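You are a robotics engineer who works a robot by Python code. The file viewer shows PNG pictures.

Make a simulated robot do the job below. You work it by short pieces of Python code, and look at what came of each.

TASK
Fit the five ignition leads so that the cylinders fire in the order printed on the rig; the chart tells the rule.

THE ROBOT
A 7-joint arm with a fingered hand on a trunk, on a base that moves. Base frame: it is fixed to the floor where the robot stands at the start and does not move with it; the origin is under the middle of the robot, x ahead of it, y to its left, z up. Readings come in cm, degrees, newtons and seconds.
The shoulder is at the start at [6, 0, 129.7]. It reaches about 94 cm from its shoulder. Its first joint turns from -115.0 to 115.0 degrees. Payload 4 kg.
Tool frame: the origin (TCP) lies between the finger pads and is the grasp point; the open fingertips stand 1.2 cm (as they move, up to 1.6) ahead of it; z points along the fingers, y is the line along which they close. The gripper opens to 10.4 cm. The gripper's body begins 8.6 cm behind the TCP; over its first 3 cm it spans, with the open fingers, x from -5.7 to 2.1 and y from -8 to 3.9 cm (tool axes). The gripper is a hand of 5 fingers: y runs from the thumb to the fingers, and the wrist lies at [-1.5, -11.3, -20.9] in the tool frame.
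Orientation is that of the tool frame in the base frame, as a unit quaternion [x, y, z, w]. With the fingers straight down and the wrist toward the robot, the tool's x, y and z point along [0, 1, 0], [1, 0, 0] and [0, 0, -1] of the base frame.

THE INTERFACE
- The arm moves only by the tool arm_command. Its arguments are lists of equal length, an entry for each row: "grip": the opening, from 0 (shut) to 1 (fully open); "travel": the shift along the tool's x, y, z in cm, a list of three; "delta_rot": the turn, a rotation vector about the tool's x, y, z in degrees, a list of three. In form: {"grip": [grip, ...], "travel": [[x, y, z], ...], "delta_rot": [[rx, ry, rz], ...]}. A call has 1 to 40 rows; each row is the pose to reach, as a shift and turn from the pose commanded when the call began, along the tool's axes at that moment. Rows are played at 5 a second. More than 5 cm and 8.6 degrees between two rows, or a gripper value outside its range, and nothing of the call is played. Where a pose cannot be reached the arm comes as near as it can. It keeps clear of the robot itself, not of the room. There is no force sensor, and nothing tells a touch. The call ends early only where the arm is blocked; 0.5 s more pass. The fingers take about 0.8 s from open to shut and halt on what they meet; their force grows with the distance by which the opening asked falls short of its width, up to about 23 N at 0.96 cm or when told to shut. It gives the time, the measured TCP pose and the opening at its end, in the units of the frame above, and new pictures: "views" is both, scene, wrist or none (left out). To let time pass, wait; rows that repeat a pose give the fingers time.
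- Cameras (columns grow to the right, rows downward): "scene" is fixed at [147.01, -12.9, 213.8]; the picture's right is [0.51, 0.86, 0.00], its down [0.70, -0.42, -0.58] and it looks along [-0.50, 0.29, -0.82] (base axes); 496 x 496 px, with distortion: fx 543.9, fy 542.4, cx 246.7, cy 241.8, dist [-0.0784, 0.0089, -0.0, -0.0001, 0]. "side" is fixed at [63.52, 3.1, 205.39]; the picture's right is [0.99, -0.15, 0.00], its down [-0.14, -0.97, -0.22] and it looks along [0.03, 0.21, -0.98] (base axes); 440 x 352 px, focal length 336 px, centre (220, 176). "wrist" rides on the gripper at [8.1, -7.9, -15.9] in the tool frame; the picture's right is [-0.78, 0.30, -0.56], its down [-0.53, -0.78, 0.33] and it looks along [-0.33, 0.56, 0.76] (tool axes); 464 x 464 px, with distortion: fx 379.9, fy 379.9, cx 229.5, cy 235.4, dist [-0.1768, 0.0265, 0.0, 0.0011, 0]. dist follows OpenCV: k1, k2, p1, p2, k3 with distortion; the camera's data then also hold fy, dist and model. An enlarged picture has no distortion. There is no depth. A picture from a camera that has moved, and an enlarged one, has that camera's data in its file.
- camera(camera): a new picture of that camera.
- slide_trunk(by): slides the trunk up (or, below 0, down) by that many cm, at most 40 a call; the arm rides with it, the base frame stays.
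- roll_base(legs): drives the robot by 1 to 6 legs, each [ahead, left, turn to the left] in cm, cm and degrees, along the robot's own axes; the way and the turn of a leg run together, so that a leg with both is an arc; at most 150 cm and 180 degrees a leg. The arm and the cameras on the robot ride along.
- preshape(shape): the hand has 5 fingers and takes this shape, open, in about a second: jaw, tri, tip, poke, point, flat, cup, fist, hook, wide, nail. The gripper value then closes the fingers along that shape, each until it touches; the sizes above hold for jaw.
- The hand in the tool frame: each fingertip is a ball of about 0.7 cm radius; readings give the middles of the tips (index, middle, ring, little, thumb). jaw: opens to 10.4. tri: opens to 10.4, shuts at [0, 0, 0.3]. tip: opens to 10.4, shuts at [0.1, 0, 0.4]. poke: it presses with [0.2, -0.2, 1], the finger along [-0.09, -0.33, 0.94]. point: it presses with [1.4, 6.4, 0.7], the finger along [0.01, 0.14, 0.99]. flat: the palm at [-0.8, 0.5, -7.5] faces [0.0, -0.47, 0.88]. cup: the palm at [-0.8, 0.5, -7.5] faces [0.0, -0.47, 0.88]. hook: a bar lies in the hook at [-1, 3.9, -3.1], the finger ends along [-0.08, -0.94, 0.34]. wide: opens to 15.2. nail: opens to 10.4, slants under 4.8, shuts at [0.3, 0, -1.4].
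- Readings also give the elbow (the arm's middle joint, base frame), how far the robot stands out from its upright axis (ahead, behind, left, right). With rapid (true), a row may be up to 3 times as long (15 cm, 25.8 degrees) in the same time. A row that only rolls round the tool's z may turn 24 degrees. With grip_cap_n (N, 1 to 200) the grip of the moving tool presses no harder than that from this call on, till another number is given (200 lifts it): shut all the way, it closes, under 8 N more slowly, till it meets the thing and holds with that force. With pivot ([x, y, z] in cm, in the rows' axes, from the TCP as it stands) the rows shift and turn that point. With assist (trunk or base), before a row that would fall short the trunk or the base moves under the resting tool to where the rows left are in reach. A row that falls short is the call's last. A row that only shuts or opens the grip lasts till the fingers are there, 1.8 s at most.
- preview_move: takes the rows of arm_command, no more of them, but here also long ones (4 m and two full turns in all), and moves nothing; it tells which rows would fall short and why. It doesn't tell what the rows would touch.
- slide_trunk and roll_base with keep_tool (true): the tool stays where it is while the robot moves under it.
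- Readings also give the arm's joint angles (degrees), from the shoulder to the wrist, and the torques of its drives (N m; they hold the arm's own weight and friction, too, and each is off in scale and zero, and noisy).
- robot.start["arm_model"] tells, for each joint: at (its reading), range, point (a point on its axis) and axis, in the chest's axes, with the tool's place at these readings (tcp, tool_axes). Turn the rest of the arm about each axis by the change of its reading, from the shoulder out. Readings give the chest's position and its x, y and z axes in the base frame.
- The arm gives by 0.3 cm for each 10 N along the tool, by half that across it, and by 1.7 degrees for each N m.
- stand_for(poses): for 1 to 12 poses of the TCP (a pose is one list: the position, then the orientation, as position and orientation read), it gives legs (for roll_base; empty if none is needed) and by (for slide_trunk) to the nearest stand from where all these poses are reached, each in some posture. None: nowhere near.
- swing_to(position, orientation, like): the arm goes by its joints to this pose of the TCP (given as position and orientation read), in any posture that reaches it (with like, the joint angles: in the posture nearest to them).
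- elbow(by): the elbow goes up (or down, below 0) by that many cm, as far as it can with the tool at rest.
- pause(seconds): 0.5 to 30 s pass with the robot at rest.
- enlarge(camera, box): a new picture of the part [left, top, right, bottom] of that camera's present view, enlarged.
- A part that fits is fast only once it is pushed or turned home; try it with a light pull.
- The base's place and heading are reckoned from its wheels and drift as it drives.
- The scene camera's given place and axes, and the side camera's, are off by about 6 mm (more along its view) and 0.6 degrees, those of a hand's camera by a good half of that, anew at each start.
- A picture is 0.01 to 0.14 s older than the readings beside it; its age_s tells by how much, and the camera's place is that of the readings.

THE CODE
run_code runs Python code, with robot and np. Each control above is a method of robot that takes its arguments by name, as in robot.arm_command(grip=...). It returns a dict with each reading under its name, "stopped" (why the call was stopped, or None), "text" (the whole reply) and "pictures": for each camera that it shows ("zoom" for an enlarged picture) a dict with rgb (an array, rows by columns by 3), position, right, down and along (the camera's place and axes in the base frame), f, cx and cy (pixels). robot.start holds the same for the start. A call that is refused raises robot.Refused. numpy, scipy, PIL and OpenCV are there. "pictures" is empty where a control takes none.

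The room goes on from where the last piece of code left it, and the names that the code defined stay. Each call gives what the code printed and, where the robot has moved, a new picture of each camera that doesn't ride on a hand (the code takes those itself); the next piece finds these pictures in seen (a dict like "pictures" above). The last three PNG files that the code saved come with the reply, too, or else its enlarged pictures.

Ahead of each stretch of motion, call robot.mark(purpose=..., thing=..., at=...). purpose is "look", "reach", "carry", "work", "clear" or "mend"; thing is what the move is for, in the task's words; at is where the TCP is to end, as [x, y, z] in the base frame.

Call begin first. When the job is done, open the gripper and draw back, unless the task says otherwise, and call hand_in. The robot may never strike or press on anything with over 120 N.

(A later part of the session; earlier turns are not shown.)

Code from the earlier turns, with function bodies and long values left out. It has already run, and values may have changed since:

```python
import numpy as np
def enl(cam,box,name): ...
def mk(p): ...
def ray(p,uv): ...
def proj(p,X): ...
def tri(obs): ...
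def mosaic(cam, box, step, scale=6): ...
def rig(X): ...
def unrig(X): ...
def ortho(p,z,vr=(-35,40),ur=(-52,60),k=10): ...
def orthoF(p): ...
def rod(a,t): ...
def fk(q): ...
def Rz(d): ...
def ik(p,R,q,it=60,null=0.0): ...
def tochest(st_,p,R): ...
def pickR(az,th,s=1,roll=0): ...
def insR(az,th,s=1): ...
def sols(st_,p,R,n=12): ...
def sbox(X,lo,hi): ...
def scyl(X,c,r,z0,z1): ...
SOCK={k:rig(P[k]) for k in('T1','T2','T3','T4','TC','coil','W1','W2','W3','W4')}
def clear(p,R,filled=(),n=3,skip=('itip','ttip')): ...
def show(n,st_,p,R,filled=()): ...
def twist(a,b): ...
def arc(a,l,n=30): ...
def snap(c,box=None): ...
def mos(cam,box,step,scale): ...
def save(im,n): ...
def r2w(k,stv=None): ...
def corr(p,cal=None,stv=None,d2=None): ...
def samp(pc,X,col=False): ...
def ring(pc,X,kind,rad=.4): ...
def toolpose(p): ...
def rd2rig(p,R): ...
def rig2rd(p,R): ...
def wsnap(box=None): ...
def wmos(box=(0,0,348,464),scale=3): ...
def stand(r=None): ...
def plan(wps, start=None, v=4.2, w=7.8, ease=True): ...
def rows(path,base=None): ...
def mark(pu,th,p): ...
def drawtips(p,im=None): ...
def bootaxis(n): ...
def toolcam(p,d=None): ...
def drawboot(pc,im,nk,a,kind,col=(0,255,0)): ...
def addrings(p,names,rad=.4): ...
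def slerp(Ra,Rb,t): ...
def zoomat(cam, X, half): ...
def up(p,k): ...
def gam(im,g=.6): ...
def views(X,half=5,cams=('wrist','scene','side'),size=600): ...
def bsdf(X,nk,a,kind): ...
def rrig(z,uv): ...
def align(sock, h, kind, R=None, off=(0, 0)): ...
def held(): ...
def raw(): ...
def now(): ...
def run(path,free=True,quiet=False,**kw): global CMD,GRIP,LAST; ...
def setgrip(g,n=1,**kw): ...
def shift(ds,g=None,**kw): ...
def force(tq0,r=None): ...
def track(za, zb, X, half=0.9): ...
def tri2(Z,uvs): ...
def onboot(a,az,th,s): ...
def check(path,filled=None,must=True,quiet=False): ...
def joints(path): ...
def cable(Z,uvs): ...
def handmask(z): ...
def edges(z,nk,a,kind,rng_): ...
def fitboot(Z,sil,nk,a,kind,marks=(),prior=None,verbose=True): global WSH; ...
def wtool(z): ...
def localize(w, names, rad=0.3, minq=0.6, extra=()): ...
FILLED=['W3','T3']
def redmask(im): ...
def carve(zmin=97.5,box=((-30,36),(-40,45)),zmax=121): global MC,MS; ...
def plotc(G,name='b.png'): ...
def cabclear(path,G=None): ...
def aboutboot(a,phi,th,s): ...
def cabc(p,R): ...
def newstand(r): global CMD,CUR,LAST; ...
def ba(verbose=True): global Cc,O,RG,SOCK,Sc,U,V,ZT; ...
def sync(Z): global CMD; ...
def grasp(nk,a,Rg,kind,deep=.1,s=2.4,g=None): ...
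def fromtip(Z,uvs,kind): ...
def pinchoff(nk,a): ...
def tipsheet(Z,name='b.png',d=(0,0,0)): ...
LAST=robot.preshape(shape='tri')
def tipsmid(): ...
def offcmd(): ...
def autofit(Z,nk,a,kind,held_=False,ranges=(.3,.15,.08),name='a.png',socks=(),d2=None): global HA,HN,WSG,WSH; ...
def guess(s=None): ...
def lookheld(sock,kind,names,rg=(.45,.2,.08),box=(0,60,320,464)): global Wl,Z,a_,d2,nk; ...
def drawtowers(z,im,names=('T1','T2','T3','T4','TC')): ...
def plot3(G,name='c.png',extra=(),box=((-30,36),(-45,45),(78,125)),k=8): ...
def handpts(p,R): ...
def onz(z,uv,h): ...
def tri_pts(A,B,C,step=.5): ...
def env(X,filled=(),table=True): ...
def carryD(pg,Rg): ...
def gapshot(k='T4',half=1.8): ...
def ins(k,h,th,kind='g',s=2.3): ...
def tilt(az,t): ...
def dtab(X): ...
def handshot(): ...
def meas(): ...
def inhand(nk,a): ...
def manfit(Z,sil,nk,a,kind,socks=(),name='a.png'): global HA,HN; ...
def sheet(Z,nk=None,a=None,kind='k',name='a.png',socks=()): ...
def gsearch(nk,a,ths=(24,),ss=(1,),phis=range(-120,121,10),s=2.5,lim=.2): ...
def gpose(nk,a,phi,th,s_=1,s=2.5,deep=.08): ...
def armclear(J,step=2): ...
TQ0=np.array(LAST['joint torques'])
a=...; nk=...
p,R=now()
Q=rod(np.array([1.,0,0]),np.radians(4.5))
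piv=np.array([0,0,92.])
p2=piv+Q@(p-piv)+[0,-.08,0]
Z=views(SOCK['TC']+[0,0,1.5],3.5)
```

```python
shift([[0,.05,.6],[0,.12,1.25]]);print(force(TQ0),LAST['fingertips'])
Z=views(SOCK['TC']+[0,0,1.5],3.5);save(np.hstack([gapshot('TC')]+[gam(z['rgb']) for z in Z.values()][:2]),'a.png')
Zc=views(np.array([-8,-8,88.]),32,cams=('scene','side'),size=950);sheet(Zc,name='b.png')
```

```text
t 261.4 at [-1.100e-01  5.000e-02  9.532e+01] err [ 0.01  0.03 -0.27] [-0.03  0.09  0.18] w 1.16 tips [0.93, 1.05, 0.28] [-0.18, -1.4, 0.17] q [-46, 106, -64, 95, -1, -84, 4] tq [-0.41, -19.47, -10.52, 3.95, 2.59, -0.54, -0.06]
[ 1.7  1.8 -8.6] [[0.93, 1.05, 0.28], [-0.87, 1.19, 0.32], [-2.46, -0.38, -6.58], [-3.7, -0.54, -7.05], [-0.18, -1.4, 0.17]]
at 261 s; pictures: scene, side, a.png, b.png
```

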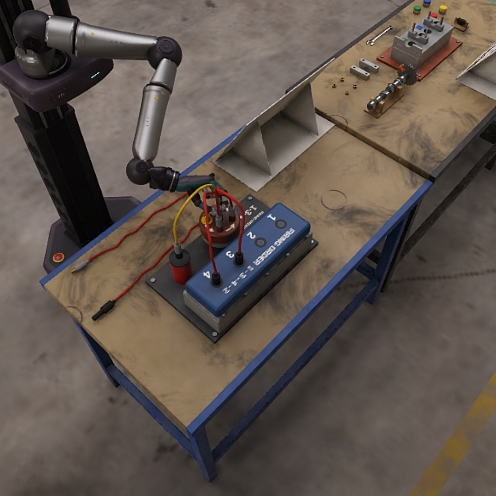

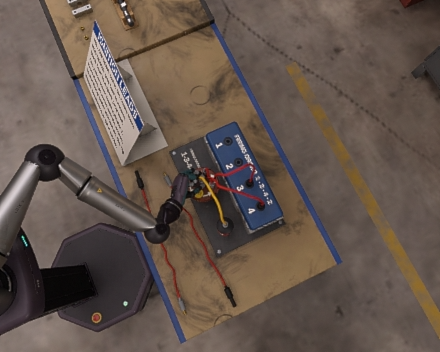

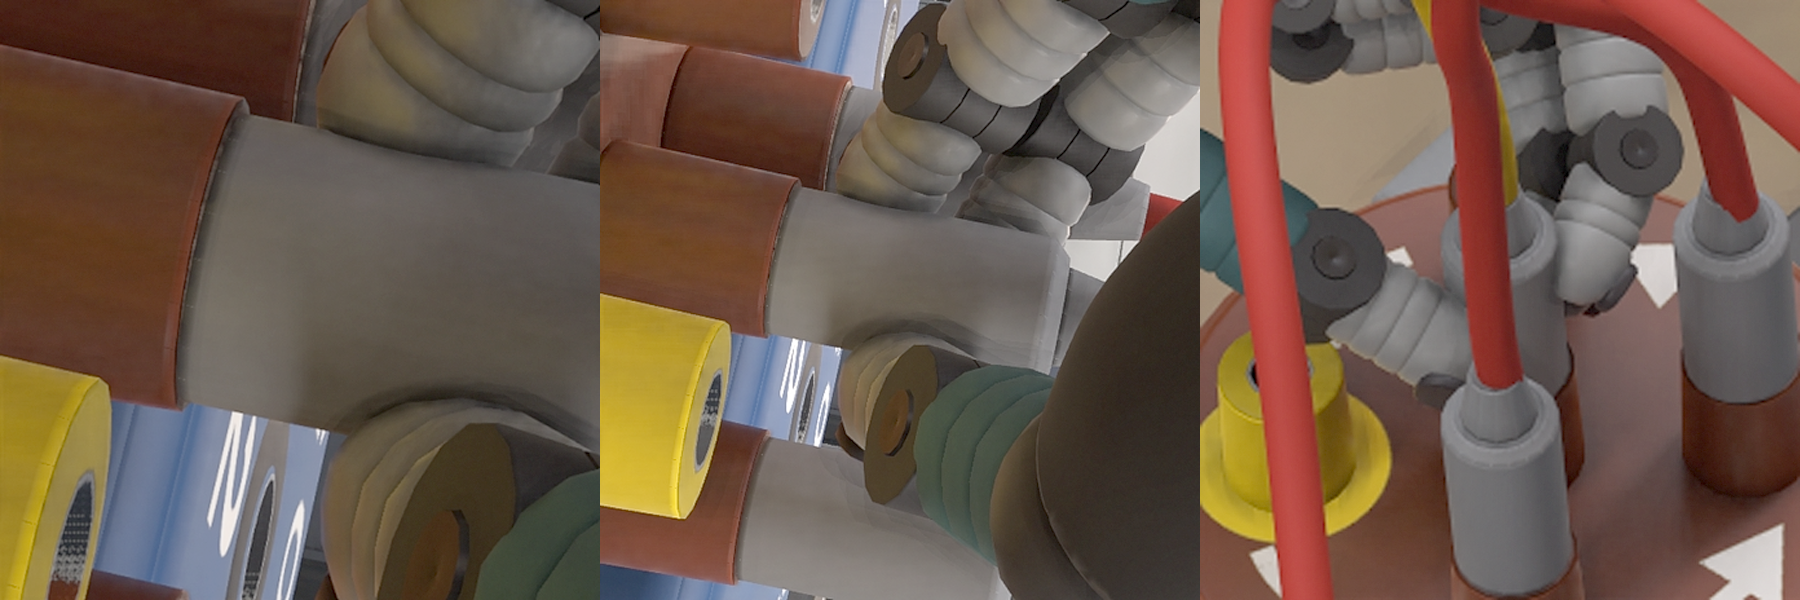

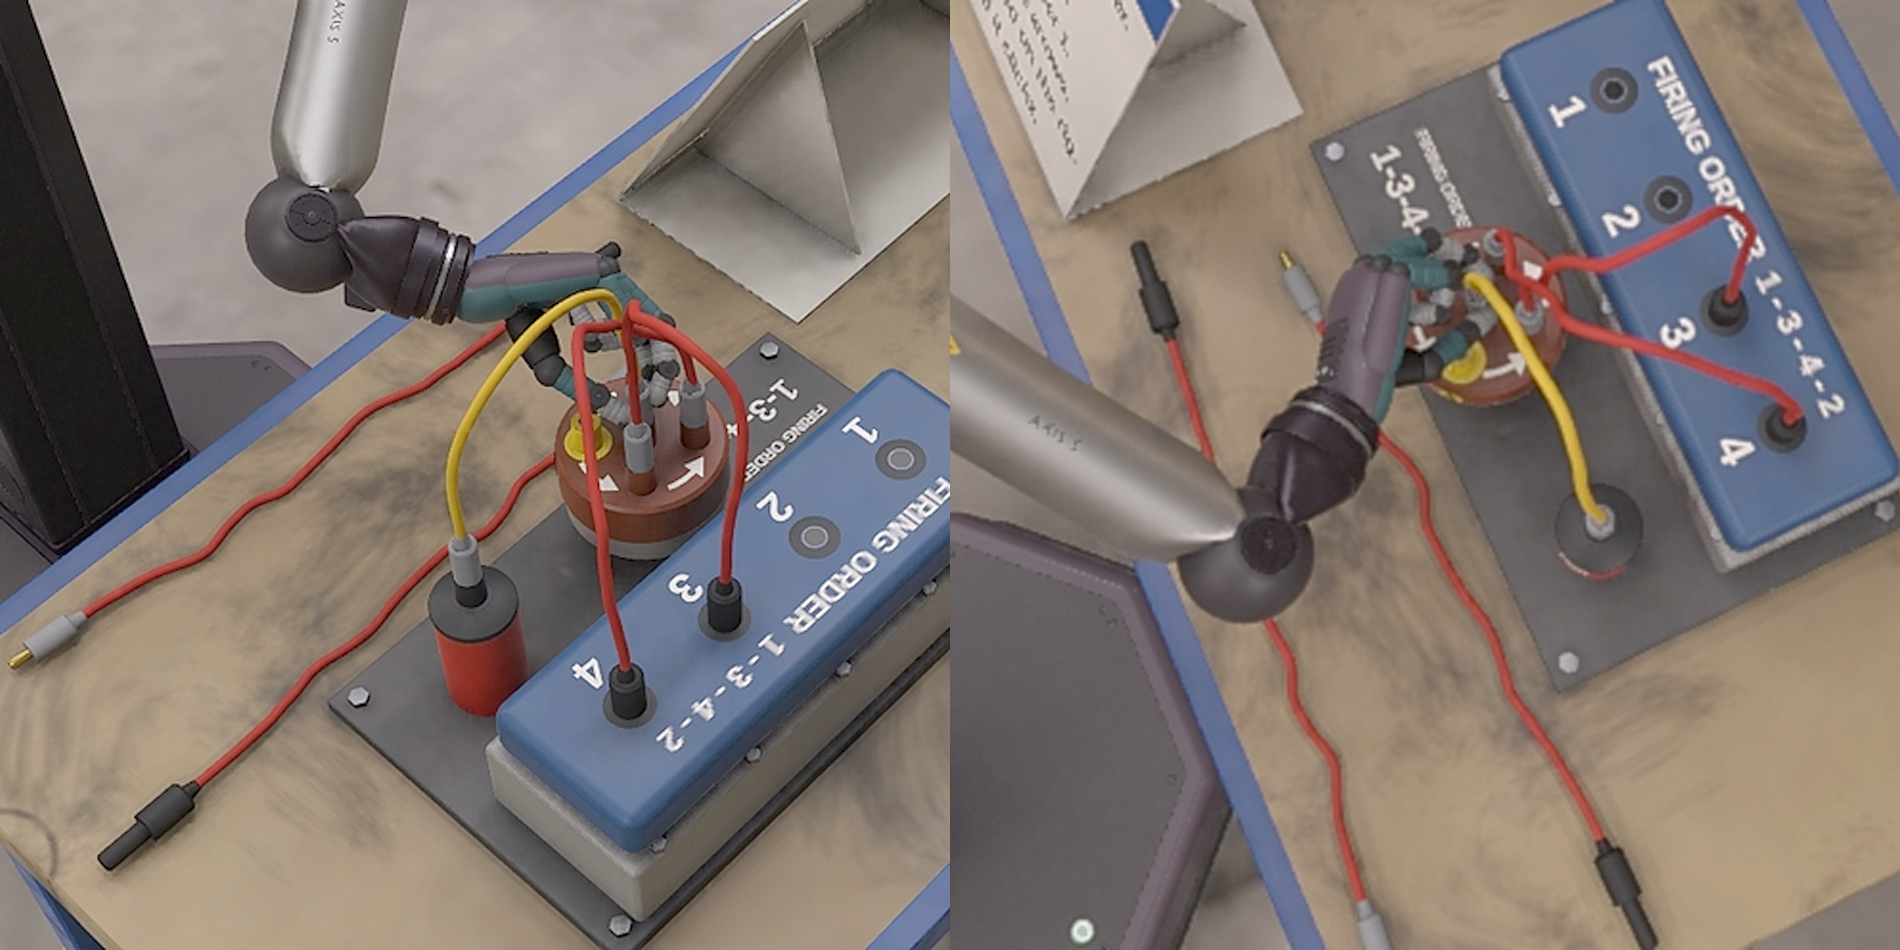

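```python
p,R=now();hz=Rz(-8)@[1,0,0]
nk,a,az=bootaxis('Ak');nk[2]=81.05
def lying(nk,a,th,s=2.6,roll=-6,zt=80.8):
    az=np.degrees(np.arctan2(a[1],a[0]));Rg=pickR(az,th,1,roll)
    T=np.array([[.85,1.35,.42],[-.92,1.3,.38],[0,-1.5,.25],[.85,2.3,.42],[-.92,2.3,.4],[0,-2.35,.32]])@Rg.T
    pg=nk+s*a-Rg@[-.05,0,.32];pg[2]=zt-T[:3,2].min();print('tips z',(pg[2]+T[:,2]).round(2));return pg,Rg
for roll in(-8,-10,-12):pg,Rg=lying(nk,a,21,roll=roll)
pg,Rg=lying(nk,a,21,roll=-9)
mark('clear','yellow lead in the centre tower',p-4*hz+[0,0,1])
run([(p+[0,0,-.4],R,0),(p+[0,0,-.4],R,.24),(p-1.5*hz+[0,0,.1],R,.25),(p-3.2*hz+[0,0,.9],R,.27)],free=False);FILLED.append('TC')
save(np.hstack([gapshot('TC'),gapshot('T4'),gapshot('T3')]),'b.png')
p,R=now()
path=plan([(p-5*hz+[0,.5,1.5],slerp(R,Rg,.15),.3),(np.array([-16,7,94.]),slerp(R,Rg,.7),.3),(pg+[0,-1.5,6.5],Rg,.3),(pg+[0,-.5,2.5],Rg,.3,2.5)]);check(path,must=False)
print(joints(path).round().astype(int)[::3]);armclear(joints(path),4)
```

```text
tips z [81.4  80.8  80.86 81.53 80.92 80.67]
tips z [81.44 80.84 80.8  81.6  81.   80.59]
tips z [81.54 80.94 80.8  81.73 81.13 80.56]
tips z [81.4  80.8  80.81 81.55 80.94 80.61]
t 263.4 at [-3.23  0.44 96.53] err [ 0.06 -0.03  0.05] [-0.13 -0.26  0.09] w 2.93 tips [0.91, 2.05, 0.36] [0.05, -2.17, 0.3] q [-49, 104, -63, 102, 0, -88, 4] tq [-1.93, -16.94, -7.01, 3.11, 0.96, -0.57, 0.17]
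17 rows; clearance [(4.0, 'T2', 'iDIP', 0), (4.1, 'table', 'tIP', 16)] | every row is in reach
[[-51 102 -61 105  -1 -87   6   0]
 [-56  92 -53 117  -2 -83  18   0]
 [-56  83 -45 120  -2 -74  30   0]
 [-54  78 -36 121   0 -66  41   0]
 [-50  77 -24 120   5 -61  52   0]
 [-47  84 -19 112   9 -60  55   0]]
el[-38, 19, 122] ch23 tb22 cab19 | el[-41, 21, 130] ch26 tb24 cab26 | el[-40, 20, 136] ch25 tb24 cab29 | el[-38, 18, 138] ch25 tb21 cab32 | el[-36, 18, 133] ch21 tb16 cab32
at 263 s; pictures: scene, side, b.png
```

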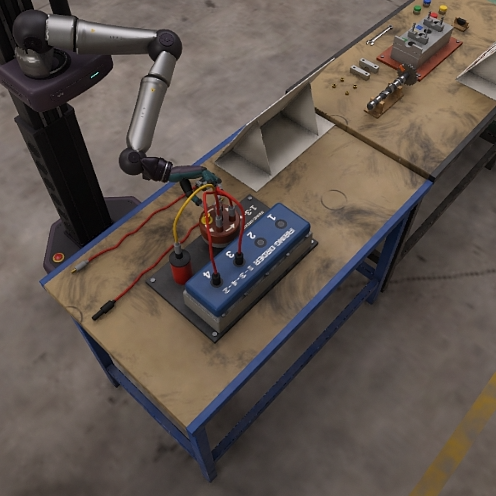

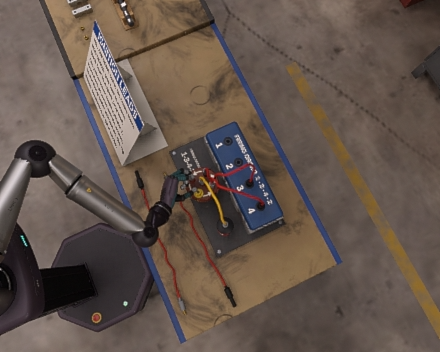

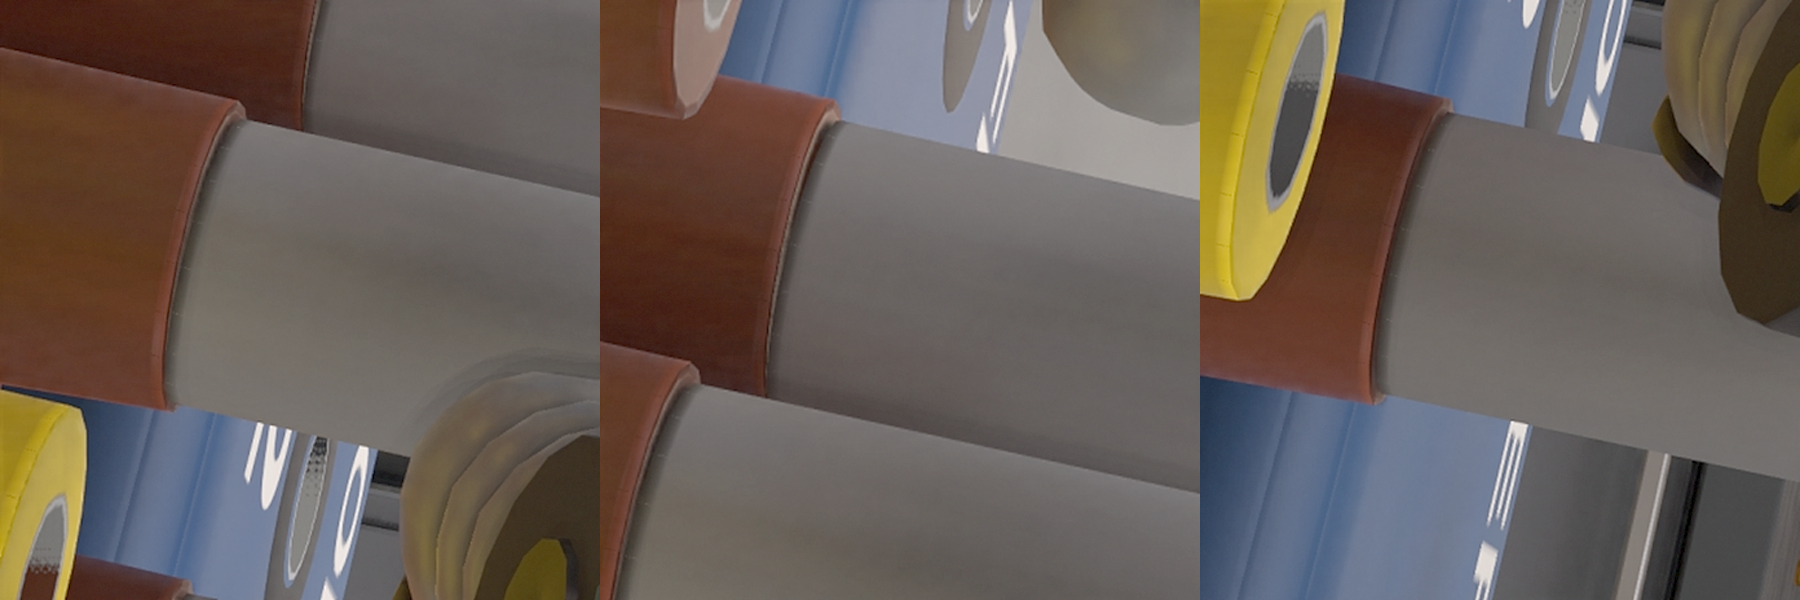

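```python
pg,Rg=lying(nk,a,21,roll=-8)
path=plan([(p-5*hz+[0,.5,1.5],slerp(R,Rg,.15),.3),(np.array([-16,7,94.]),slerp(R,Rg,.7),.3),(pg+[0,-1.5,6.5],Rg,.3),(pg+[-.3,-.5,2.5],Rg,.29,2.5)]);check(path)
mark('reach','black boot of lead 2',pg);run(path);TQ0=np.array(LAST['joint torques'])
Z=views(nk+3.5*a,5);nk,a=autofit(Z,nk,a,'k',ranges=(.3,.15,.08));tipsheet(Z)
```

```text
tips z [81.4  80.8  80.86 81.53 80.92 80.67]
17 rows; clearance [(4.0, 'T2', 'iDIP', 0), (4.2, 'table', 'tIP', 16)] | every row is in reach
t 267.4 at [-20.91  11.42  83.78] err [ 0.09 -0.15 -0.02] [-0.18  0.16  0.15] w 3.2 tips [0.97, 2.17, 0.38] [-0.1, -2.27, 0.27] q [-47, 84, -19, 112, 8, -59, 56] tq [-1.74, -16.64, -3.02, 1.46, 0.42, -0.79, 0.02]
{'wrist': (69, 0.07), 'scene': (44, 0.16), 'side': (35, 0.06)} neck [-20.86   9.58  81.07] tip [-20.33  17.22  81.04] axis [ 0.069  0.998 -0.003] wshift [-0.05  0.07  0.01]
at 267 s; pictures: scene, side, a.png, b.png
```

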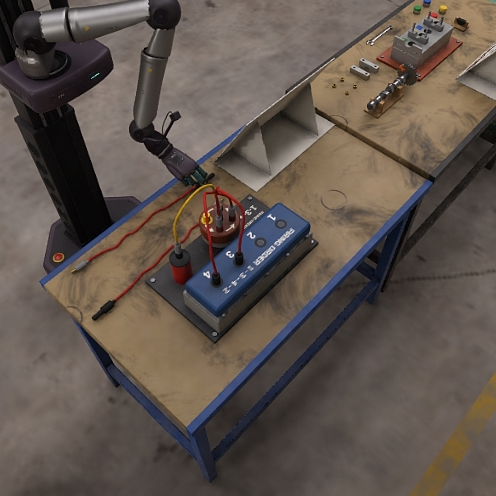

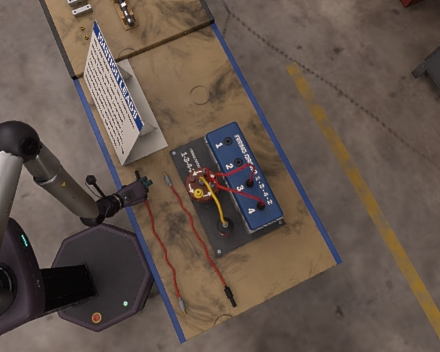

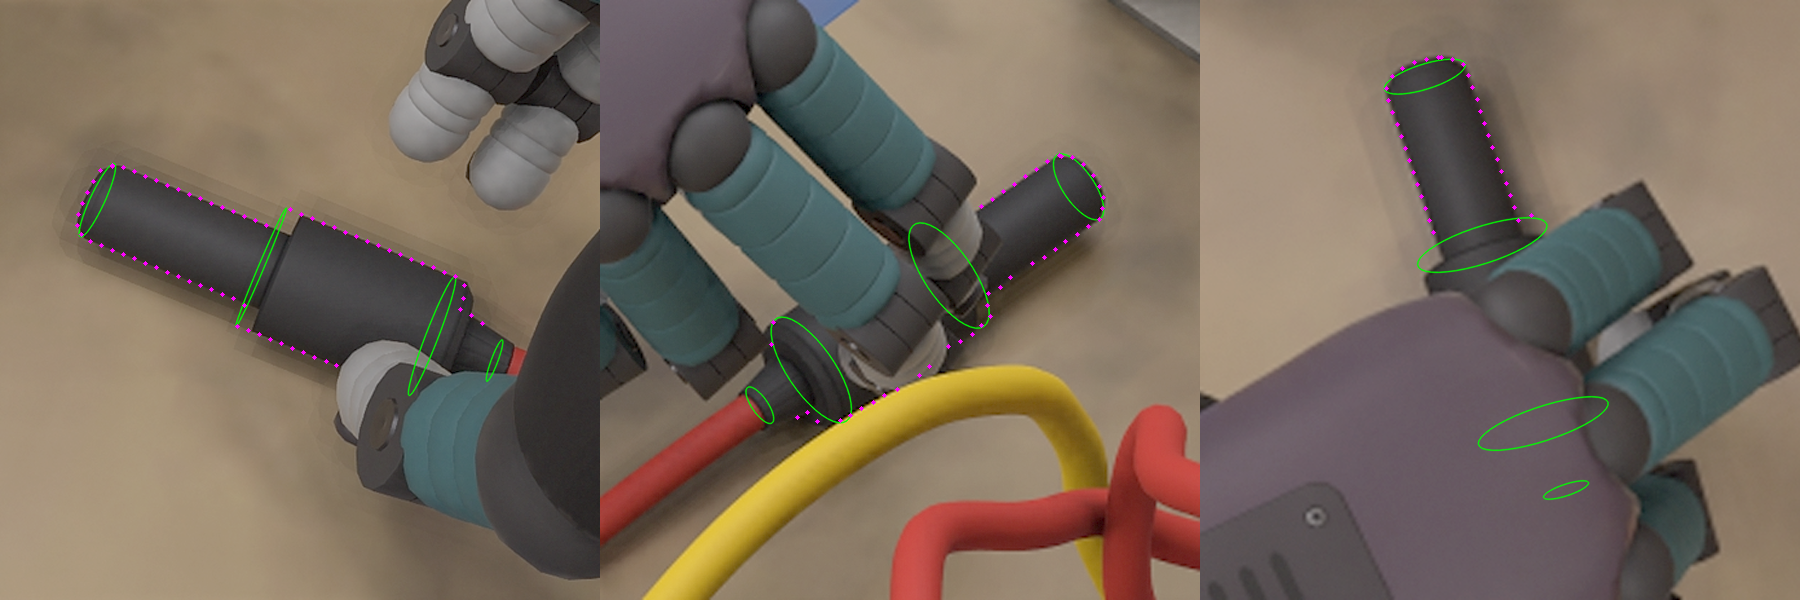

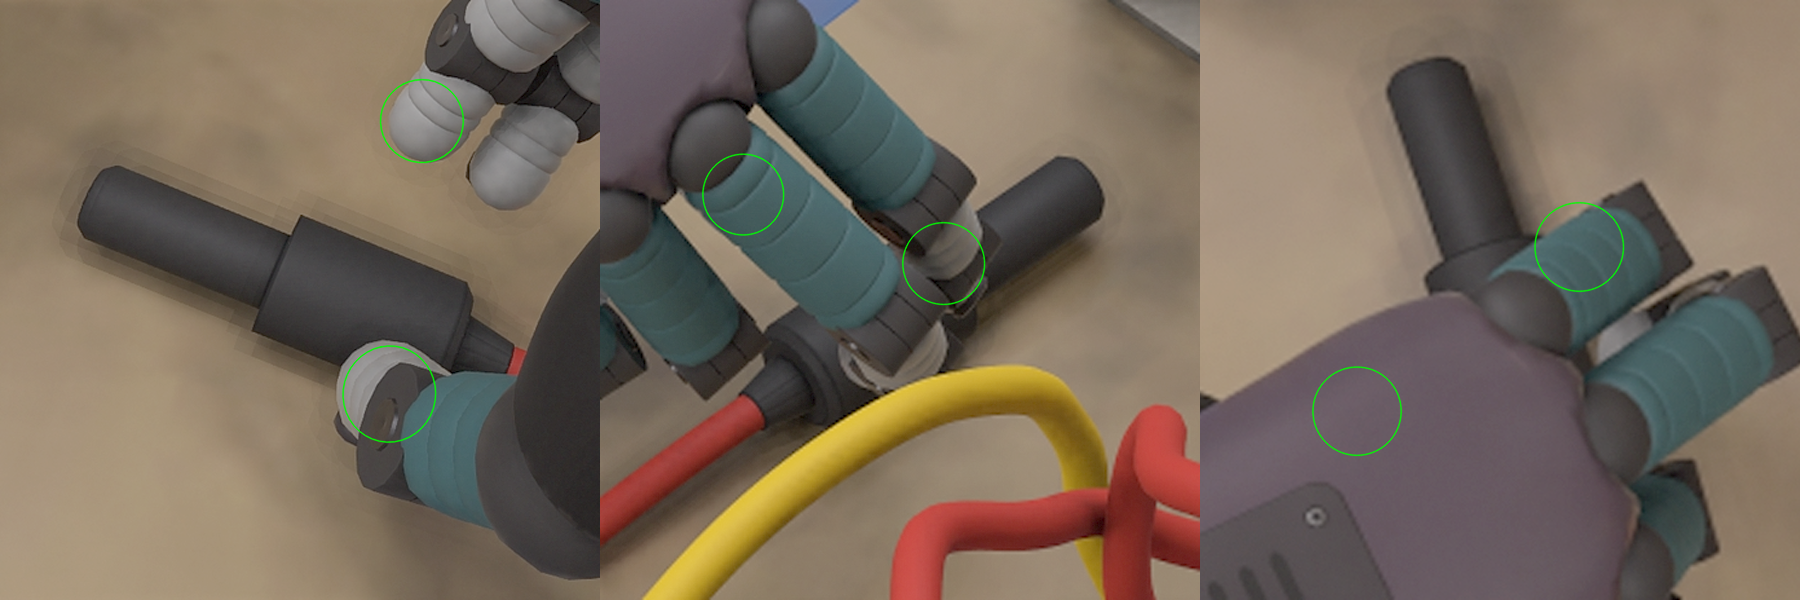

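```python
pg,Rg=lying(nk,a,21,s=2.45,roll=-8);pg[2]-=.03;print(pg)
run([(pg+[-.15,-.2,1.3],Rg,.29),(pg+[0,0,.4],Rg,.29),(pg,Rg,.29)],free=False);print(force(TQ0))
setgrip(0);print(force(TQ0),LAST['fingertips'])
p,R=now();mark('carry','black boot of lead 2',SOCK['W2']+[0,0,7])
run([(p+[0,0,.8],R,0),(p+[.1,0,2],R,0),(p+[.3,0,2.8],R,0)],free=False);print(LAST['fingertips']);h0=handshot()
nk=nk+[.3,0,2.8];Z=views(nk+3.5*a,5);nk,a=autofit(Z,nk,a,'k',False,ranges=(.45,.3,.15,.08));inhand(nk,a)
```

```text
tips z [81.4  80.8  80.86 81.53 80.92 80.67]
[-20.74339311  11.96428367  81.26687294]
t 268.3 at [-20.7   11.79  81.46] err [ 0.04 -0.17  0.19] [-0.17  0.19  0.27] w 3.26 tips [0.97, 2.17, 0.38] [-0.1, -2.27, 0.27] q [-47, 88, -18, 109, 9, -59, 55] tq [-0.97, -15.52, -2.36, 1.01, 0.1, -0.39, 0.0]
[-1.1 -0.8  4.3]
t 269.8 at [-20.67  11.78  81.36] err [ 0.07 -0.18  0.09] [-0.19  0.19  0.28] w 1.65 tips [0.89, 1.18, 0.25] [0.13, -1.77, 0.22] q [-47, 88, -18, 108, 9, -59, 55] tq [-1.15, -16.01, -2.5, 1.27, 0.44, -0.68, 0.04]
[-0.6 -0.1  1.4] [[0.89, 1.18, 0.25], [-0.81, 1.23, 0.45], [-2.44, -0.76, -5.89], [-3.64, -0.84, -6.46], [0.13, -1.77, 0.22]]
t 271.0 at [-20.46  11.9   84.  ] err [-0.02 -0.06 -0.07] [-0.17  0.13  0.25] w 1.43 tips [0.77, 1.18, 0.47] [0.03, -1.79, 0.32] q [-48, 83, -19, 112, 8, -58, 56] tq [-1.24, -17.7, -3.29, 2.17, 0.19, -0.89, 0.05]
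[[0.77, 1.18, 0.47], [-0.81, 1.23, 0.45], [-2.47, -0.52, -6.54], [-3.73, -0.57, -6.97], [0.03, -1.79, 0.32]]
{'wrist': (55, 0.07), 'scene': (29, 0.07), 'side': (39, 0.07)} neck [-20.82   9.66  83.58] tip [-20.09  17.28  83.41] axis [ 0.096  0.995 -0.022] wshift [ 0.   -0.01 -0.03]
i s 3.23 dist 1.44 beyond -0.38 | m s 1.77 dist 1.49 beyond 0.21 | t s 2.42 dist 1.58 beyond -0.23 | theta 22.5 lat 1.3
at 271 s; pictures: scene, side, a.png
```

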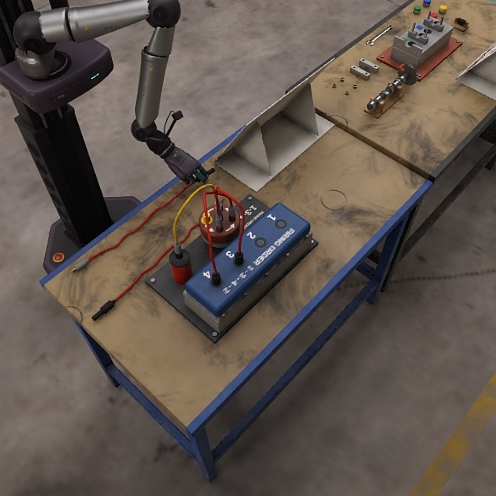

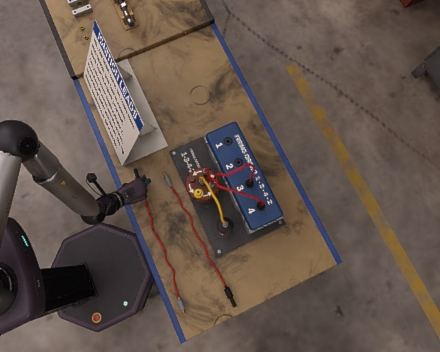

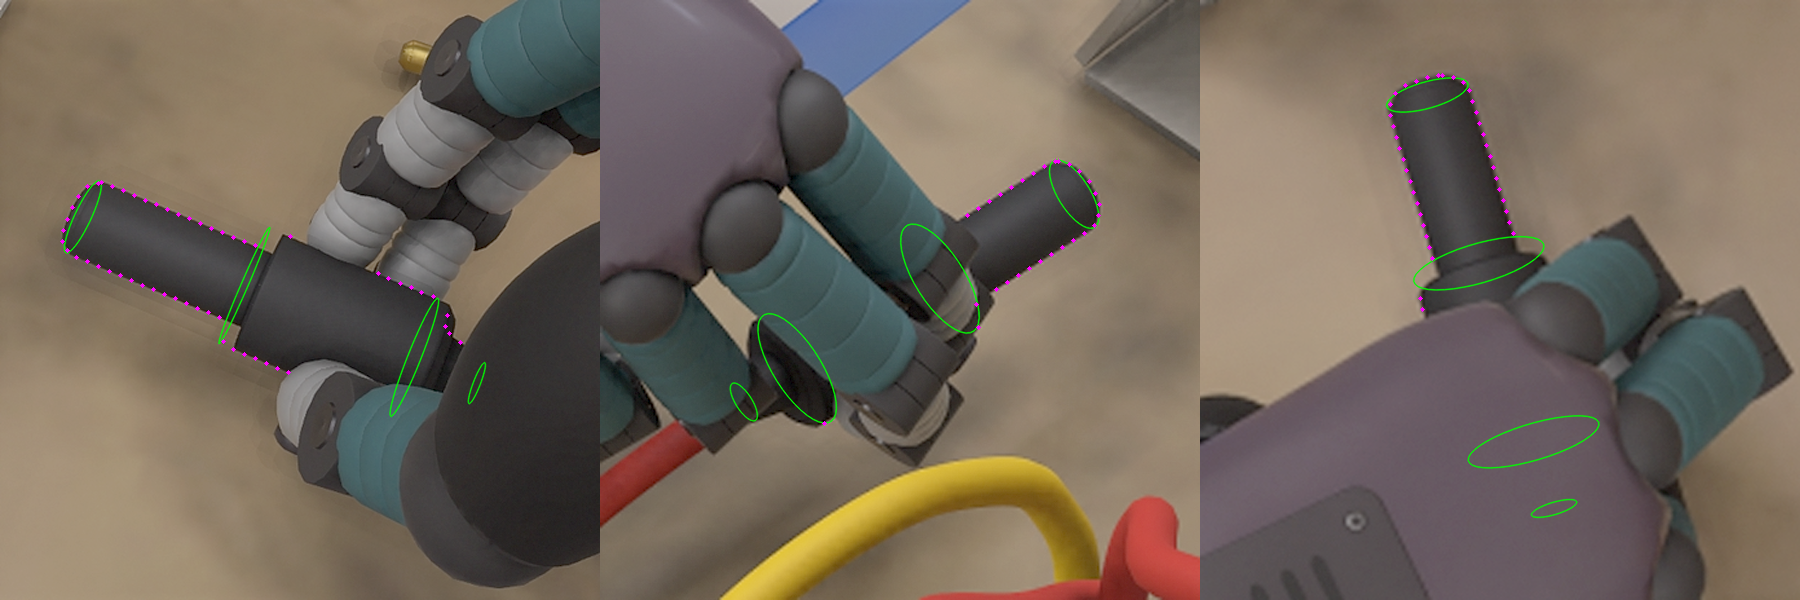

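```python
p,R=now();HN,HA=R.T@(nk-p),R.T@a
Bg=autofit(views(np.array([-10.9,9.3,80.85]),4.5,cams=('scene','side','wrist')),np.array([-10.9,6.3,80.85]),np.array([0,1.,0]),'g',ranges=(.4,.25,.15,.08))
nb,ab=Bg;ab=ab*[1,1,0];ab/=np.linalg.norm(ab)
c=np.cross(a,ab);R2=rod(c/np.linalg.norm(c),np.arcsin(np.linalg.norm(c)))@R
tgt=nb+2.4*ab;tgt[2]=80.85+.9+1.1;p2=tgt-R2@(HN+2.4*HA);print(p2,clear(p2-[0,0,.45],R2,FILLED,3))
```

```text
{'scene': (30, 0.11), 'side': (58, 0.21), 'wrist': (8, 0.14)} neck [-10.59   6.31  80.79] tip [-10.98  12.3   80.81] axis [-0.065  0.998  0.003] wshift [-0.   -0.01 -0.01]
[-10.58334327   8.63086061  83.3921443 ] [(2.1, 'dist', 'lM'), (2.8, 'plate', 'mD'), (3.3, 'table', 'tIP')]
at 271 s; pictures: a.png
```

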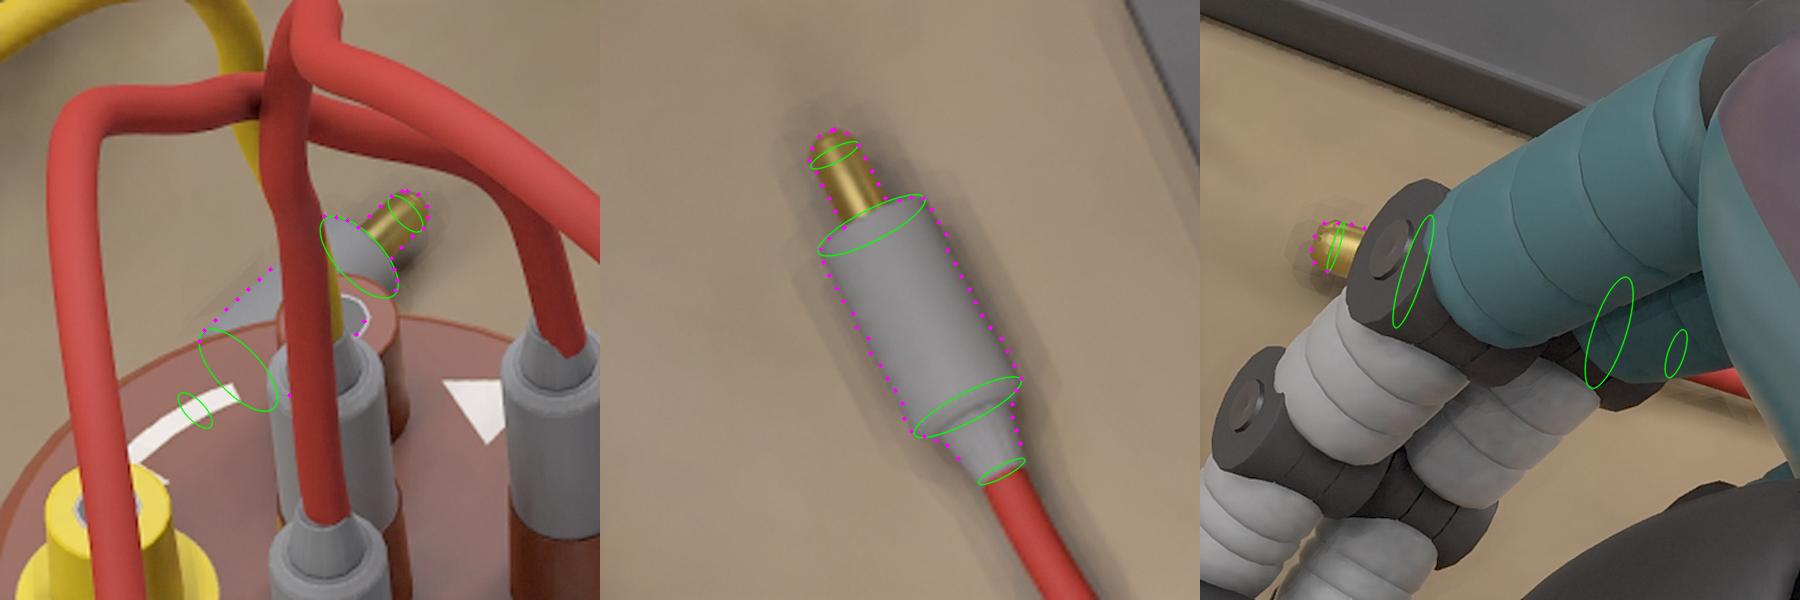

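```python
b=np.array([-.01,1,0]);b/=np.linalg.norm(b);c=np.cross(a,b);R2=rod(c/np.linalg.norm(c),np.arcsin(np.linalg.norm(c)))@R
tgt=nb+2.75*ab;tgt[2]=82.83;p2=tgt-R2@(HN+2.4*HA);print(p2)
path=plan([(p+[4,-1,1],slerp(R,R2,.5),0,3.5),(p2+[-.5,.1,1.1],R2,0,3),(p2,R2,0,1)]);check(path)
mark('mend','black boot of lead 2, rested to take it deeper',p2);run(path[:-2],free=False);TQ0=np.array(LAST['joint torques']);run(path[-2:],free=False);print(force(TQ0),LAST['fingertips'])
save(np.hstack([h0,handshot()]),'b.png')
nk,a=held();Z=views(nk+3.5*a,5);nk,a=autofit(Z,nk,a,'k',False,ranges=(.3,.15,.08));inhand(nk,a)
```

```text
[-10.61064904   8.97138572  83.37224054]
7 rows; clearance [(2.5, 'dist', 'rM', 6), (2.6, 'dist', 'rM', 5)] | every row is in reach
t 272.7 at [-10.8    8.99  84.02] err [ 0.02 -0.01 -0.  ] [-0.01  0.03  0.08] w 1.43 tips [0.77, 1.18, 0.47] [0.14, -1.8, 0.27] q [-35, 84, -25, 99, -14, -53, 61] tq [-1.23, -18.42, -4.05, 0.33, 0.42, -0.94, 0.0]
t 273.5 at [-10.56   8.91  83.39] err [ 0.05 -0.06  0.01] [ 0.01 -0.15  0.06] w 1.43 tips [0.92, 1.22, 0.39] [0.16, -1.79, 0.23] q [-34, 85, -25, 97, -14, -53, 61] tq [-1.04, -18.58, -3.31, -0.46, 0.48, -0.88, 0.02]
[-2.1 -1.2  2.5] [[0.92, 1.22, 0.39], [-0.94, 1.23, 0.38], [-2.47, -0.52, -6.54], [-3.7, -0.57, -7.09], [0.16, -1.79, 0.23]]
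{'wrist': (57, 0.06), 'scene': (16, 0.08), 'side': (41, 0.13)} neck [-10.8    6.61  82.97] tip [-10.57  14.26  82.82] axis [ 0.03   0.999 -0.018] wshift [ 0.   -0.01  0.02]
i s 3.43 dist 1.41 beyond -0.44 | m s 1.73 dist 1.48 beyond 0.30 | t s 2.49 dist 1.65 beyond -0.28 | theta 23.8 lat 3.5
at 274 s; pictures: scene, side, b.png, a.png
```

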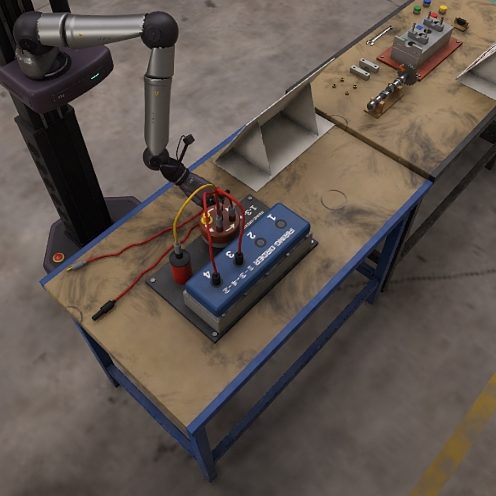

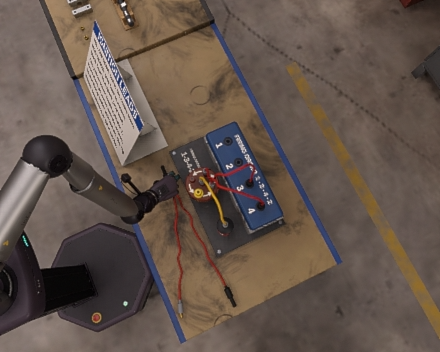

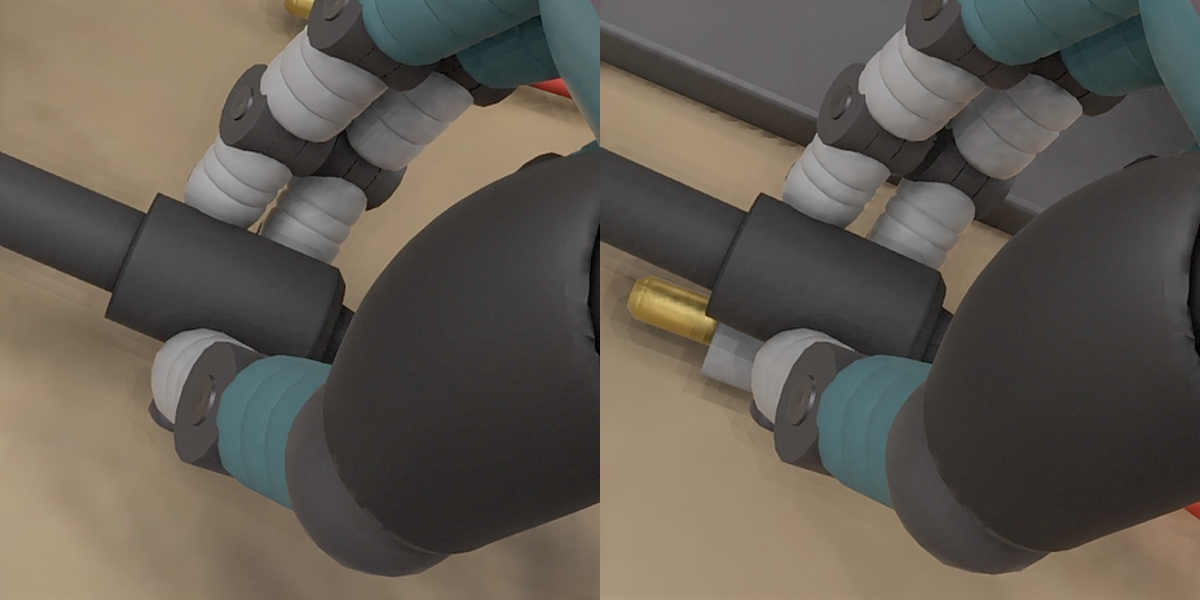

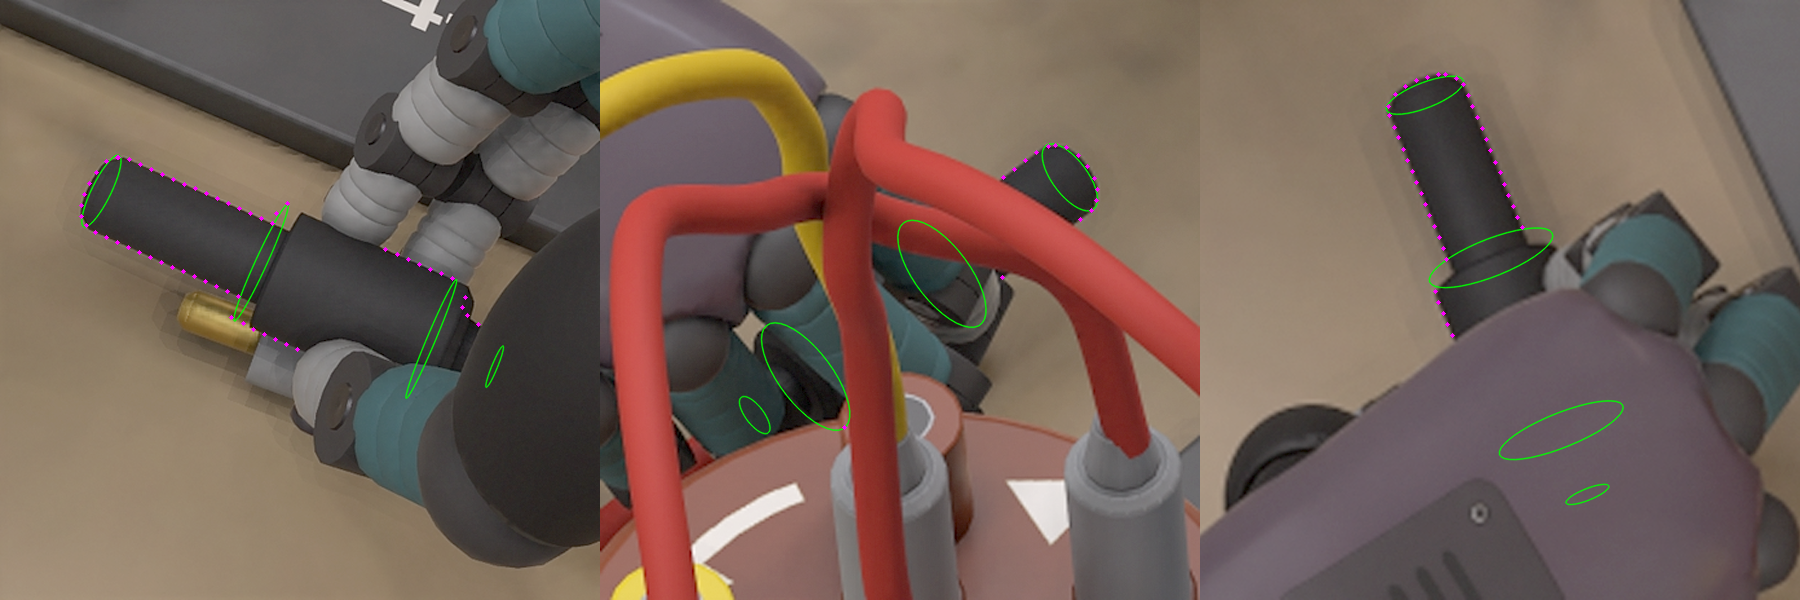

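```python
p,R=now();a0=a*[1,1,0];a0/=np.linalg.norm(a0);az=np.degrees(np.arctan2(a0[1],a0[0]))
Rg=pickR(az,21,1,-6);n_=Rg[:,2]-a0*(a0@Rg[:,2]);n_/=np.linalg.norm(n_);ctr=nk+2.42*a;ctr[2]=82.85
pg=ctr-Rg@[-.05,0,.32]+.22*n_;print(pg-p)
p1=p+(pg-p)*[1,1,0]
run([(p1,R,.24),(pg,Rg,.25),(pg,Rg,0)],free=False);print(force(TQ0),LAST['fingertips']);h0=handshot()
Z=views(nk+3.5*a,5);nk,a=autofit(Z,nk,a,'k',False,ranges=(.4,.25,.15,.08));inhand(nk,a)
```

```text
[-0.12830426 -0.00925374 -0.42610594]
t 275.0 at [-10.7    8.89  83.11] err [ 0.04 -0.07  0.16] [ 0.09 -0.19 -0.15] w 1.35 tips [0.9, 1.3, 0.45] [0.16, -1.79, 0.23] q [-36, 85, -25, 98, -10, -49, 62] tq [-1.14, -17.8, -3.57, 0.34, 0.19, -0.68, 0.0]
[-0.2 -0.4  2.2] [[0.9, 1.3, 0.45], [-0.8, 1.15, 0.41], [-2.47, -0.52, -6.54], [-3.7, -0.6, -7.02], [0.16, -1.79, 0.23]]
{'wrist': (58, 0.07), 'scene': (16, 0.1), 'side': (42, 0.05)} neck [-11.09   6.7   82.67] tip [-10.41  14.31  83.03] axis [0.088 0.995 0.047] wshift [-0.08  0.04 -0.1 ]
i s 3.37 dist 1.40 beyond -0.01 | m s 1.74 dist 1.44 beyond 0.49 | t s 2.41 dist 1.64 beyond 0.02 | theta 18.6 lat 3.6
at 275 s; pictures: scene, side, a.png
```

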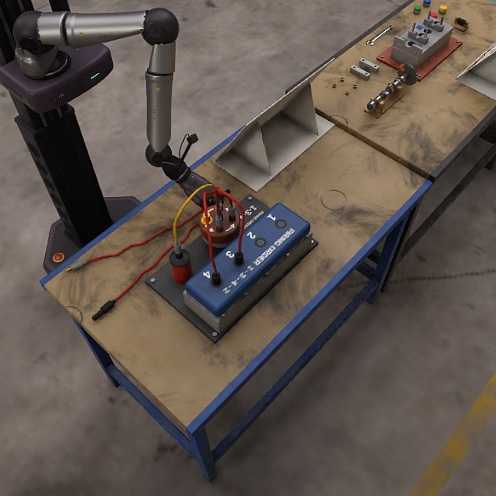

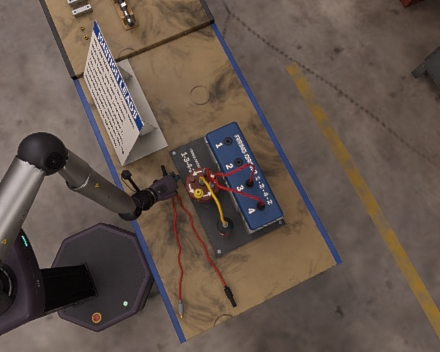

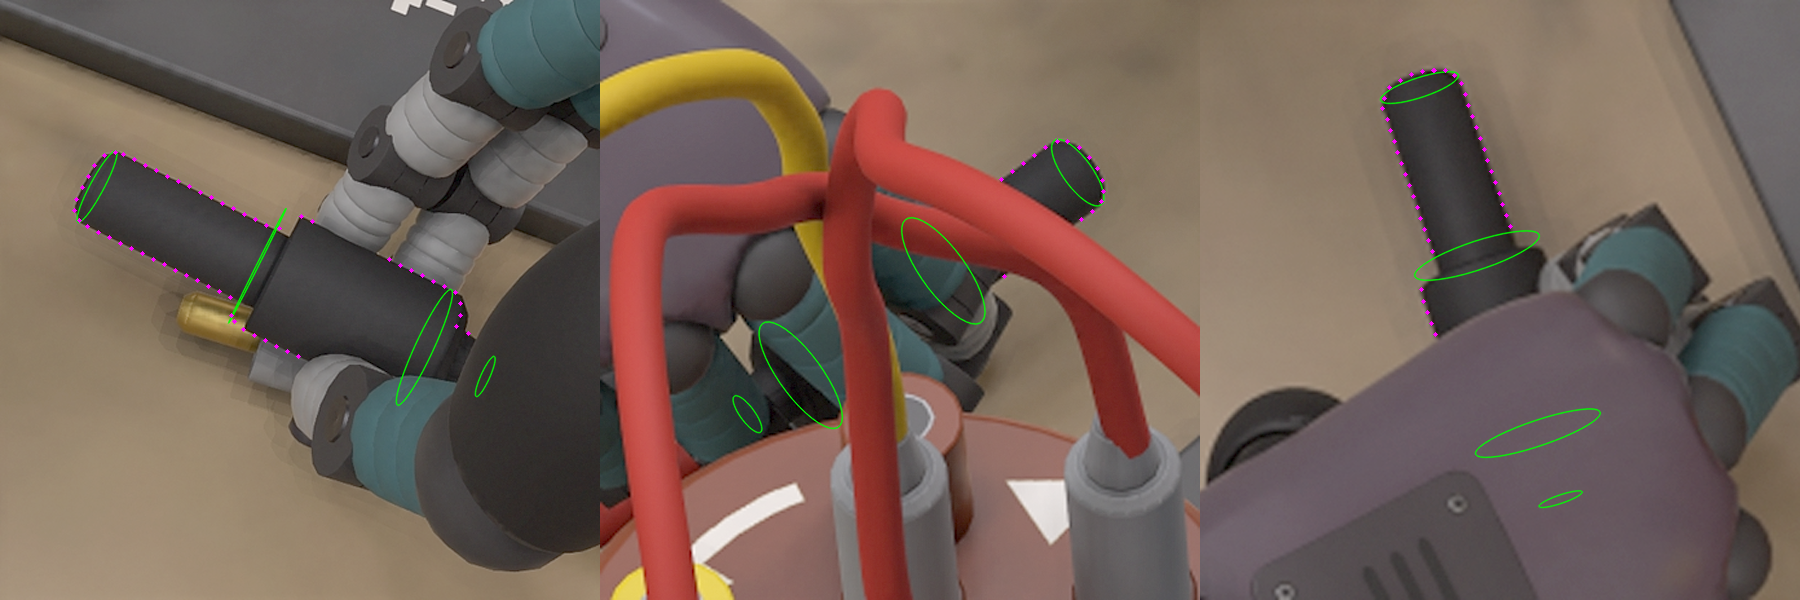

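```python
p,R=now();HN,HA=R.T@(nk-[0,0,.08]-p),R.T@a
G=carve(zmin=97,zmax=119);CAB=G[(G[:,0]>-3)&~((G[:,2]<98)&(G[:,1]<4.5))]
def upR(h):return align('W2',0,'k',insR(h,20))[1]
pe,Re=align('W2',1.3,'k',insR(-56,20))
Rm=upR(-38)
wps1=[(p+[-.8,.3,4],slerp(R,Rm,.05),0,2.5),(np.array([-11,10,95.]),slerp(R,Rm,.45),0),(np.array([-5,11,103.]),slerp(R,Rm,.85),0)]
wps2=[(np.array([4,10.5,105.5]),Rm,0),(np.array([12,6.5,104.]),upR(-48),0),(pe+[0,.3,1.8],Re,0,3),(pe,Re,0,1.5)]
path=plan(wps1+wps2);check(path,must=False);cabclear(path);J=joints(path);print(J.round().astype(int)[::3]);armclear(J,4)
print([clear(p_,R_,FILLED,1,skip=())[0] for p_,R_,g in path]);print(clear(pe-[0,0,4.8],Re,FILLED,4,skip=()));cabclear([(pe-[0,0,4.8],Re,0)])
```

```text
23 rows; clearance [(2.4, 'chart', 'iM', 12), (2.7, 'chart', 'iM', 13)] | every row is in reach
cable: 9.1mM 8.2mM 7.3rM 7.3rM 7.1lP 7.1lP 7.5lP 8.3lP 9.3mD 9.6mD 9.3ttip 8.5ttip 7.9ttip 7.5ttip 7.1ttip 6.9ttip 6.4tIP 6.2tIP 5.5tP 3.6ttip 2.6ttip 2.5ttip 2.4ttip
[[-37  83 -25  99 -10 -48  62   0]
 [-50  76 -33 107  -5 -42  52   0]
 [-65  78 -44 110   3 -34  40   0]
 [-78  83 -55 110   6 -26  29   0]
 [-83  91 -65 105   4 -21  21   0]
 [-73 100 -75  90   0 -19  14   0]
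 [-55 102 -76  66   0   0  14   0]
 [-49 107 -79  57   2   7  18   0]]
el[-32, 14, 134] ch18 tb16 cab17 | el[-41, 20, 138] ch17 tb23 cab21 | el[-51, 26, 135] ch17 tb27 cab25 | el[-55, 27, 129] ch14 tb28 cab25 | el[-46, 24, 123] ch6 tb28 cab16 | el[-38, 18, 120] ch4 tb23 cab8
[(2.9, 'table', 'ttip'), (3.7, 'dist', 'lP'), (4.0, 'dist', 'lP'), (5.0, 'dist', 'lP'), (6.5, 'T2', 'lP'), (7.3, 'dist', 'mD'), (6.8, 'chart', 'iM'), (5.9, 'chart', 'iM'), (5.1, 'chart', 'iM'), (4.3, 'chart', 'iM'), (3.5, 'chart', 'iM'), (2.9, 'chart', 'iM'), (2.4, 'chart', 'iM'), (2.7, 'chart', 'iM'), (3.2, 'chart', 'p2'), (4.3, 'chart', 'p4'), (3.9, 'chart', 'cam'), (5.1, 'chart', 'wr'), (5.4, 'chart', 'wr'), (4.8, 'T4', 'tM'), (3.7, 'T4', 'tB'), (3.2, 'T4', 'tB'), (3.1, 'T4', 'tB')]
[(0.2, 'cover', 'itip'), (2.3, 'T4', 'tB'), (4.3, 'dist', 'tM'), (4.9, 'head', 'itip')]
cable: 2.8f1
at 275 s; pictures: scene, side, 1823_zoom.png, 1824_zoom.png, 1825_zoom.png
```

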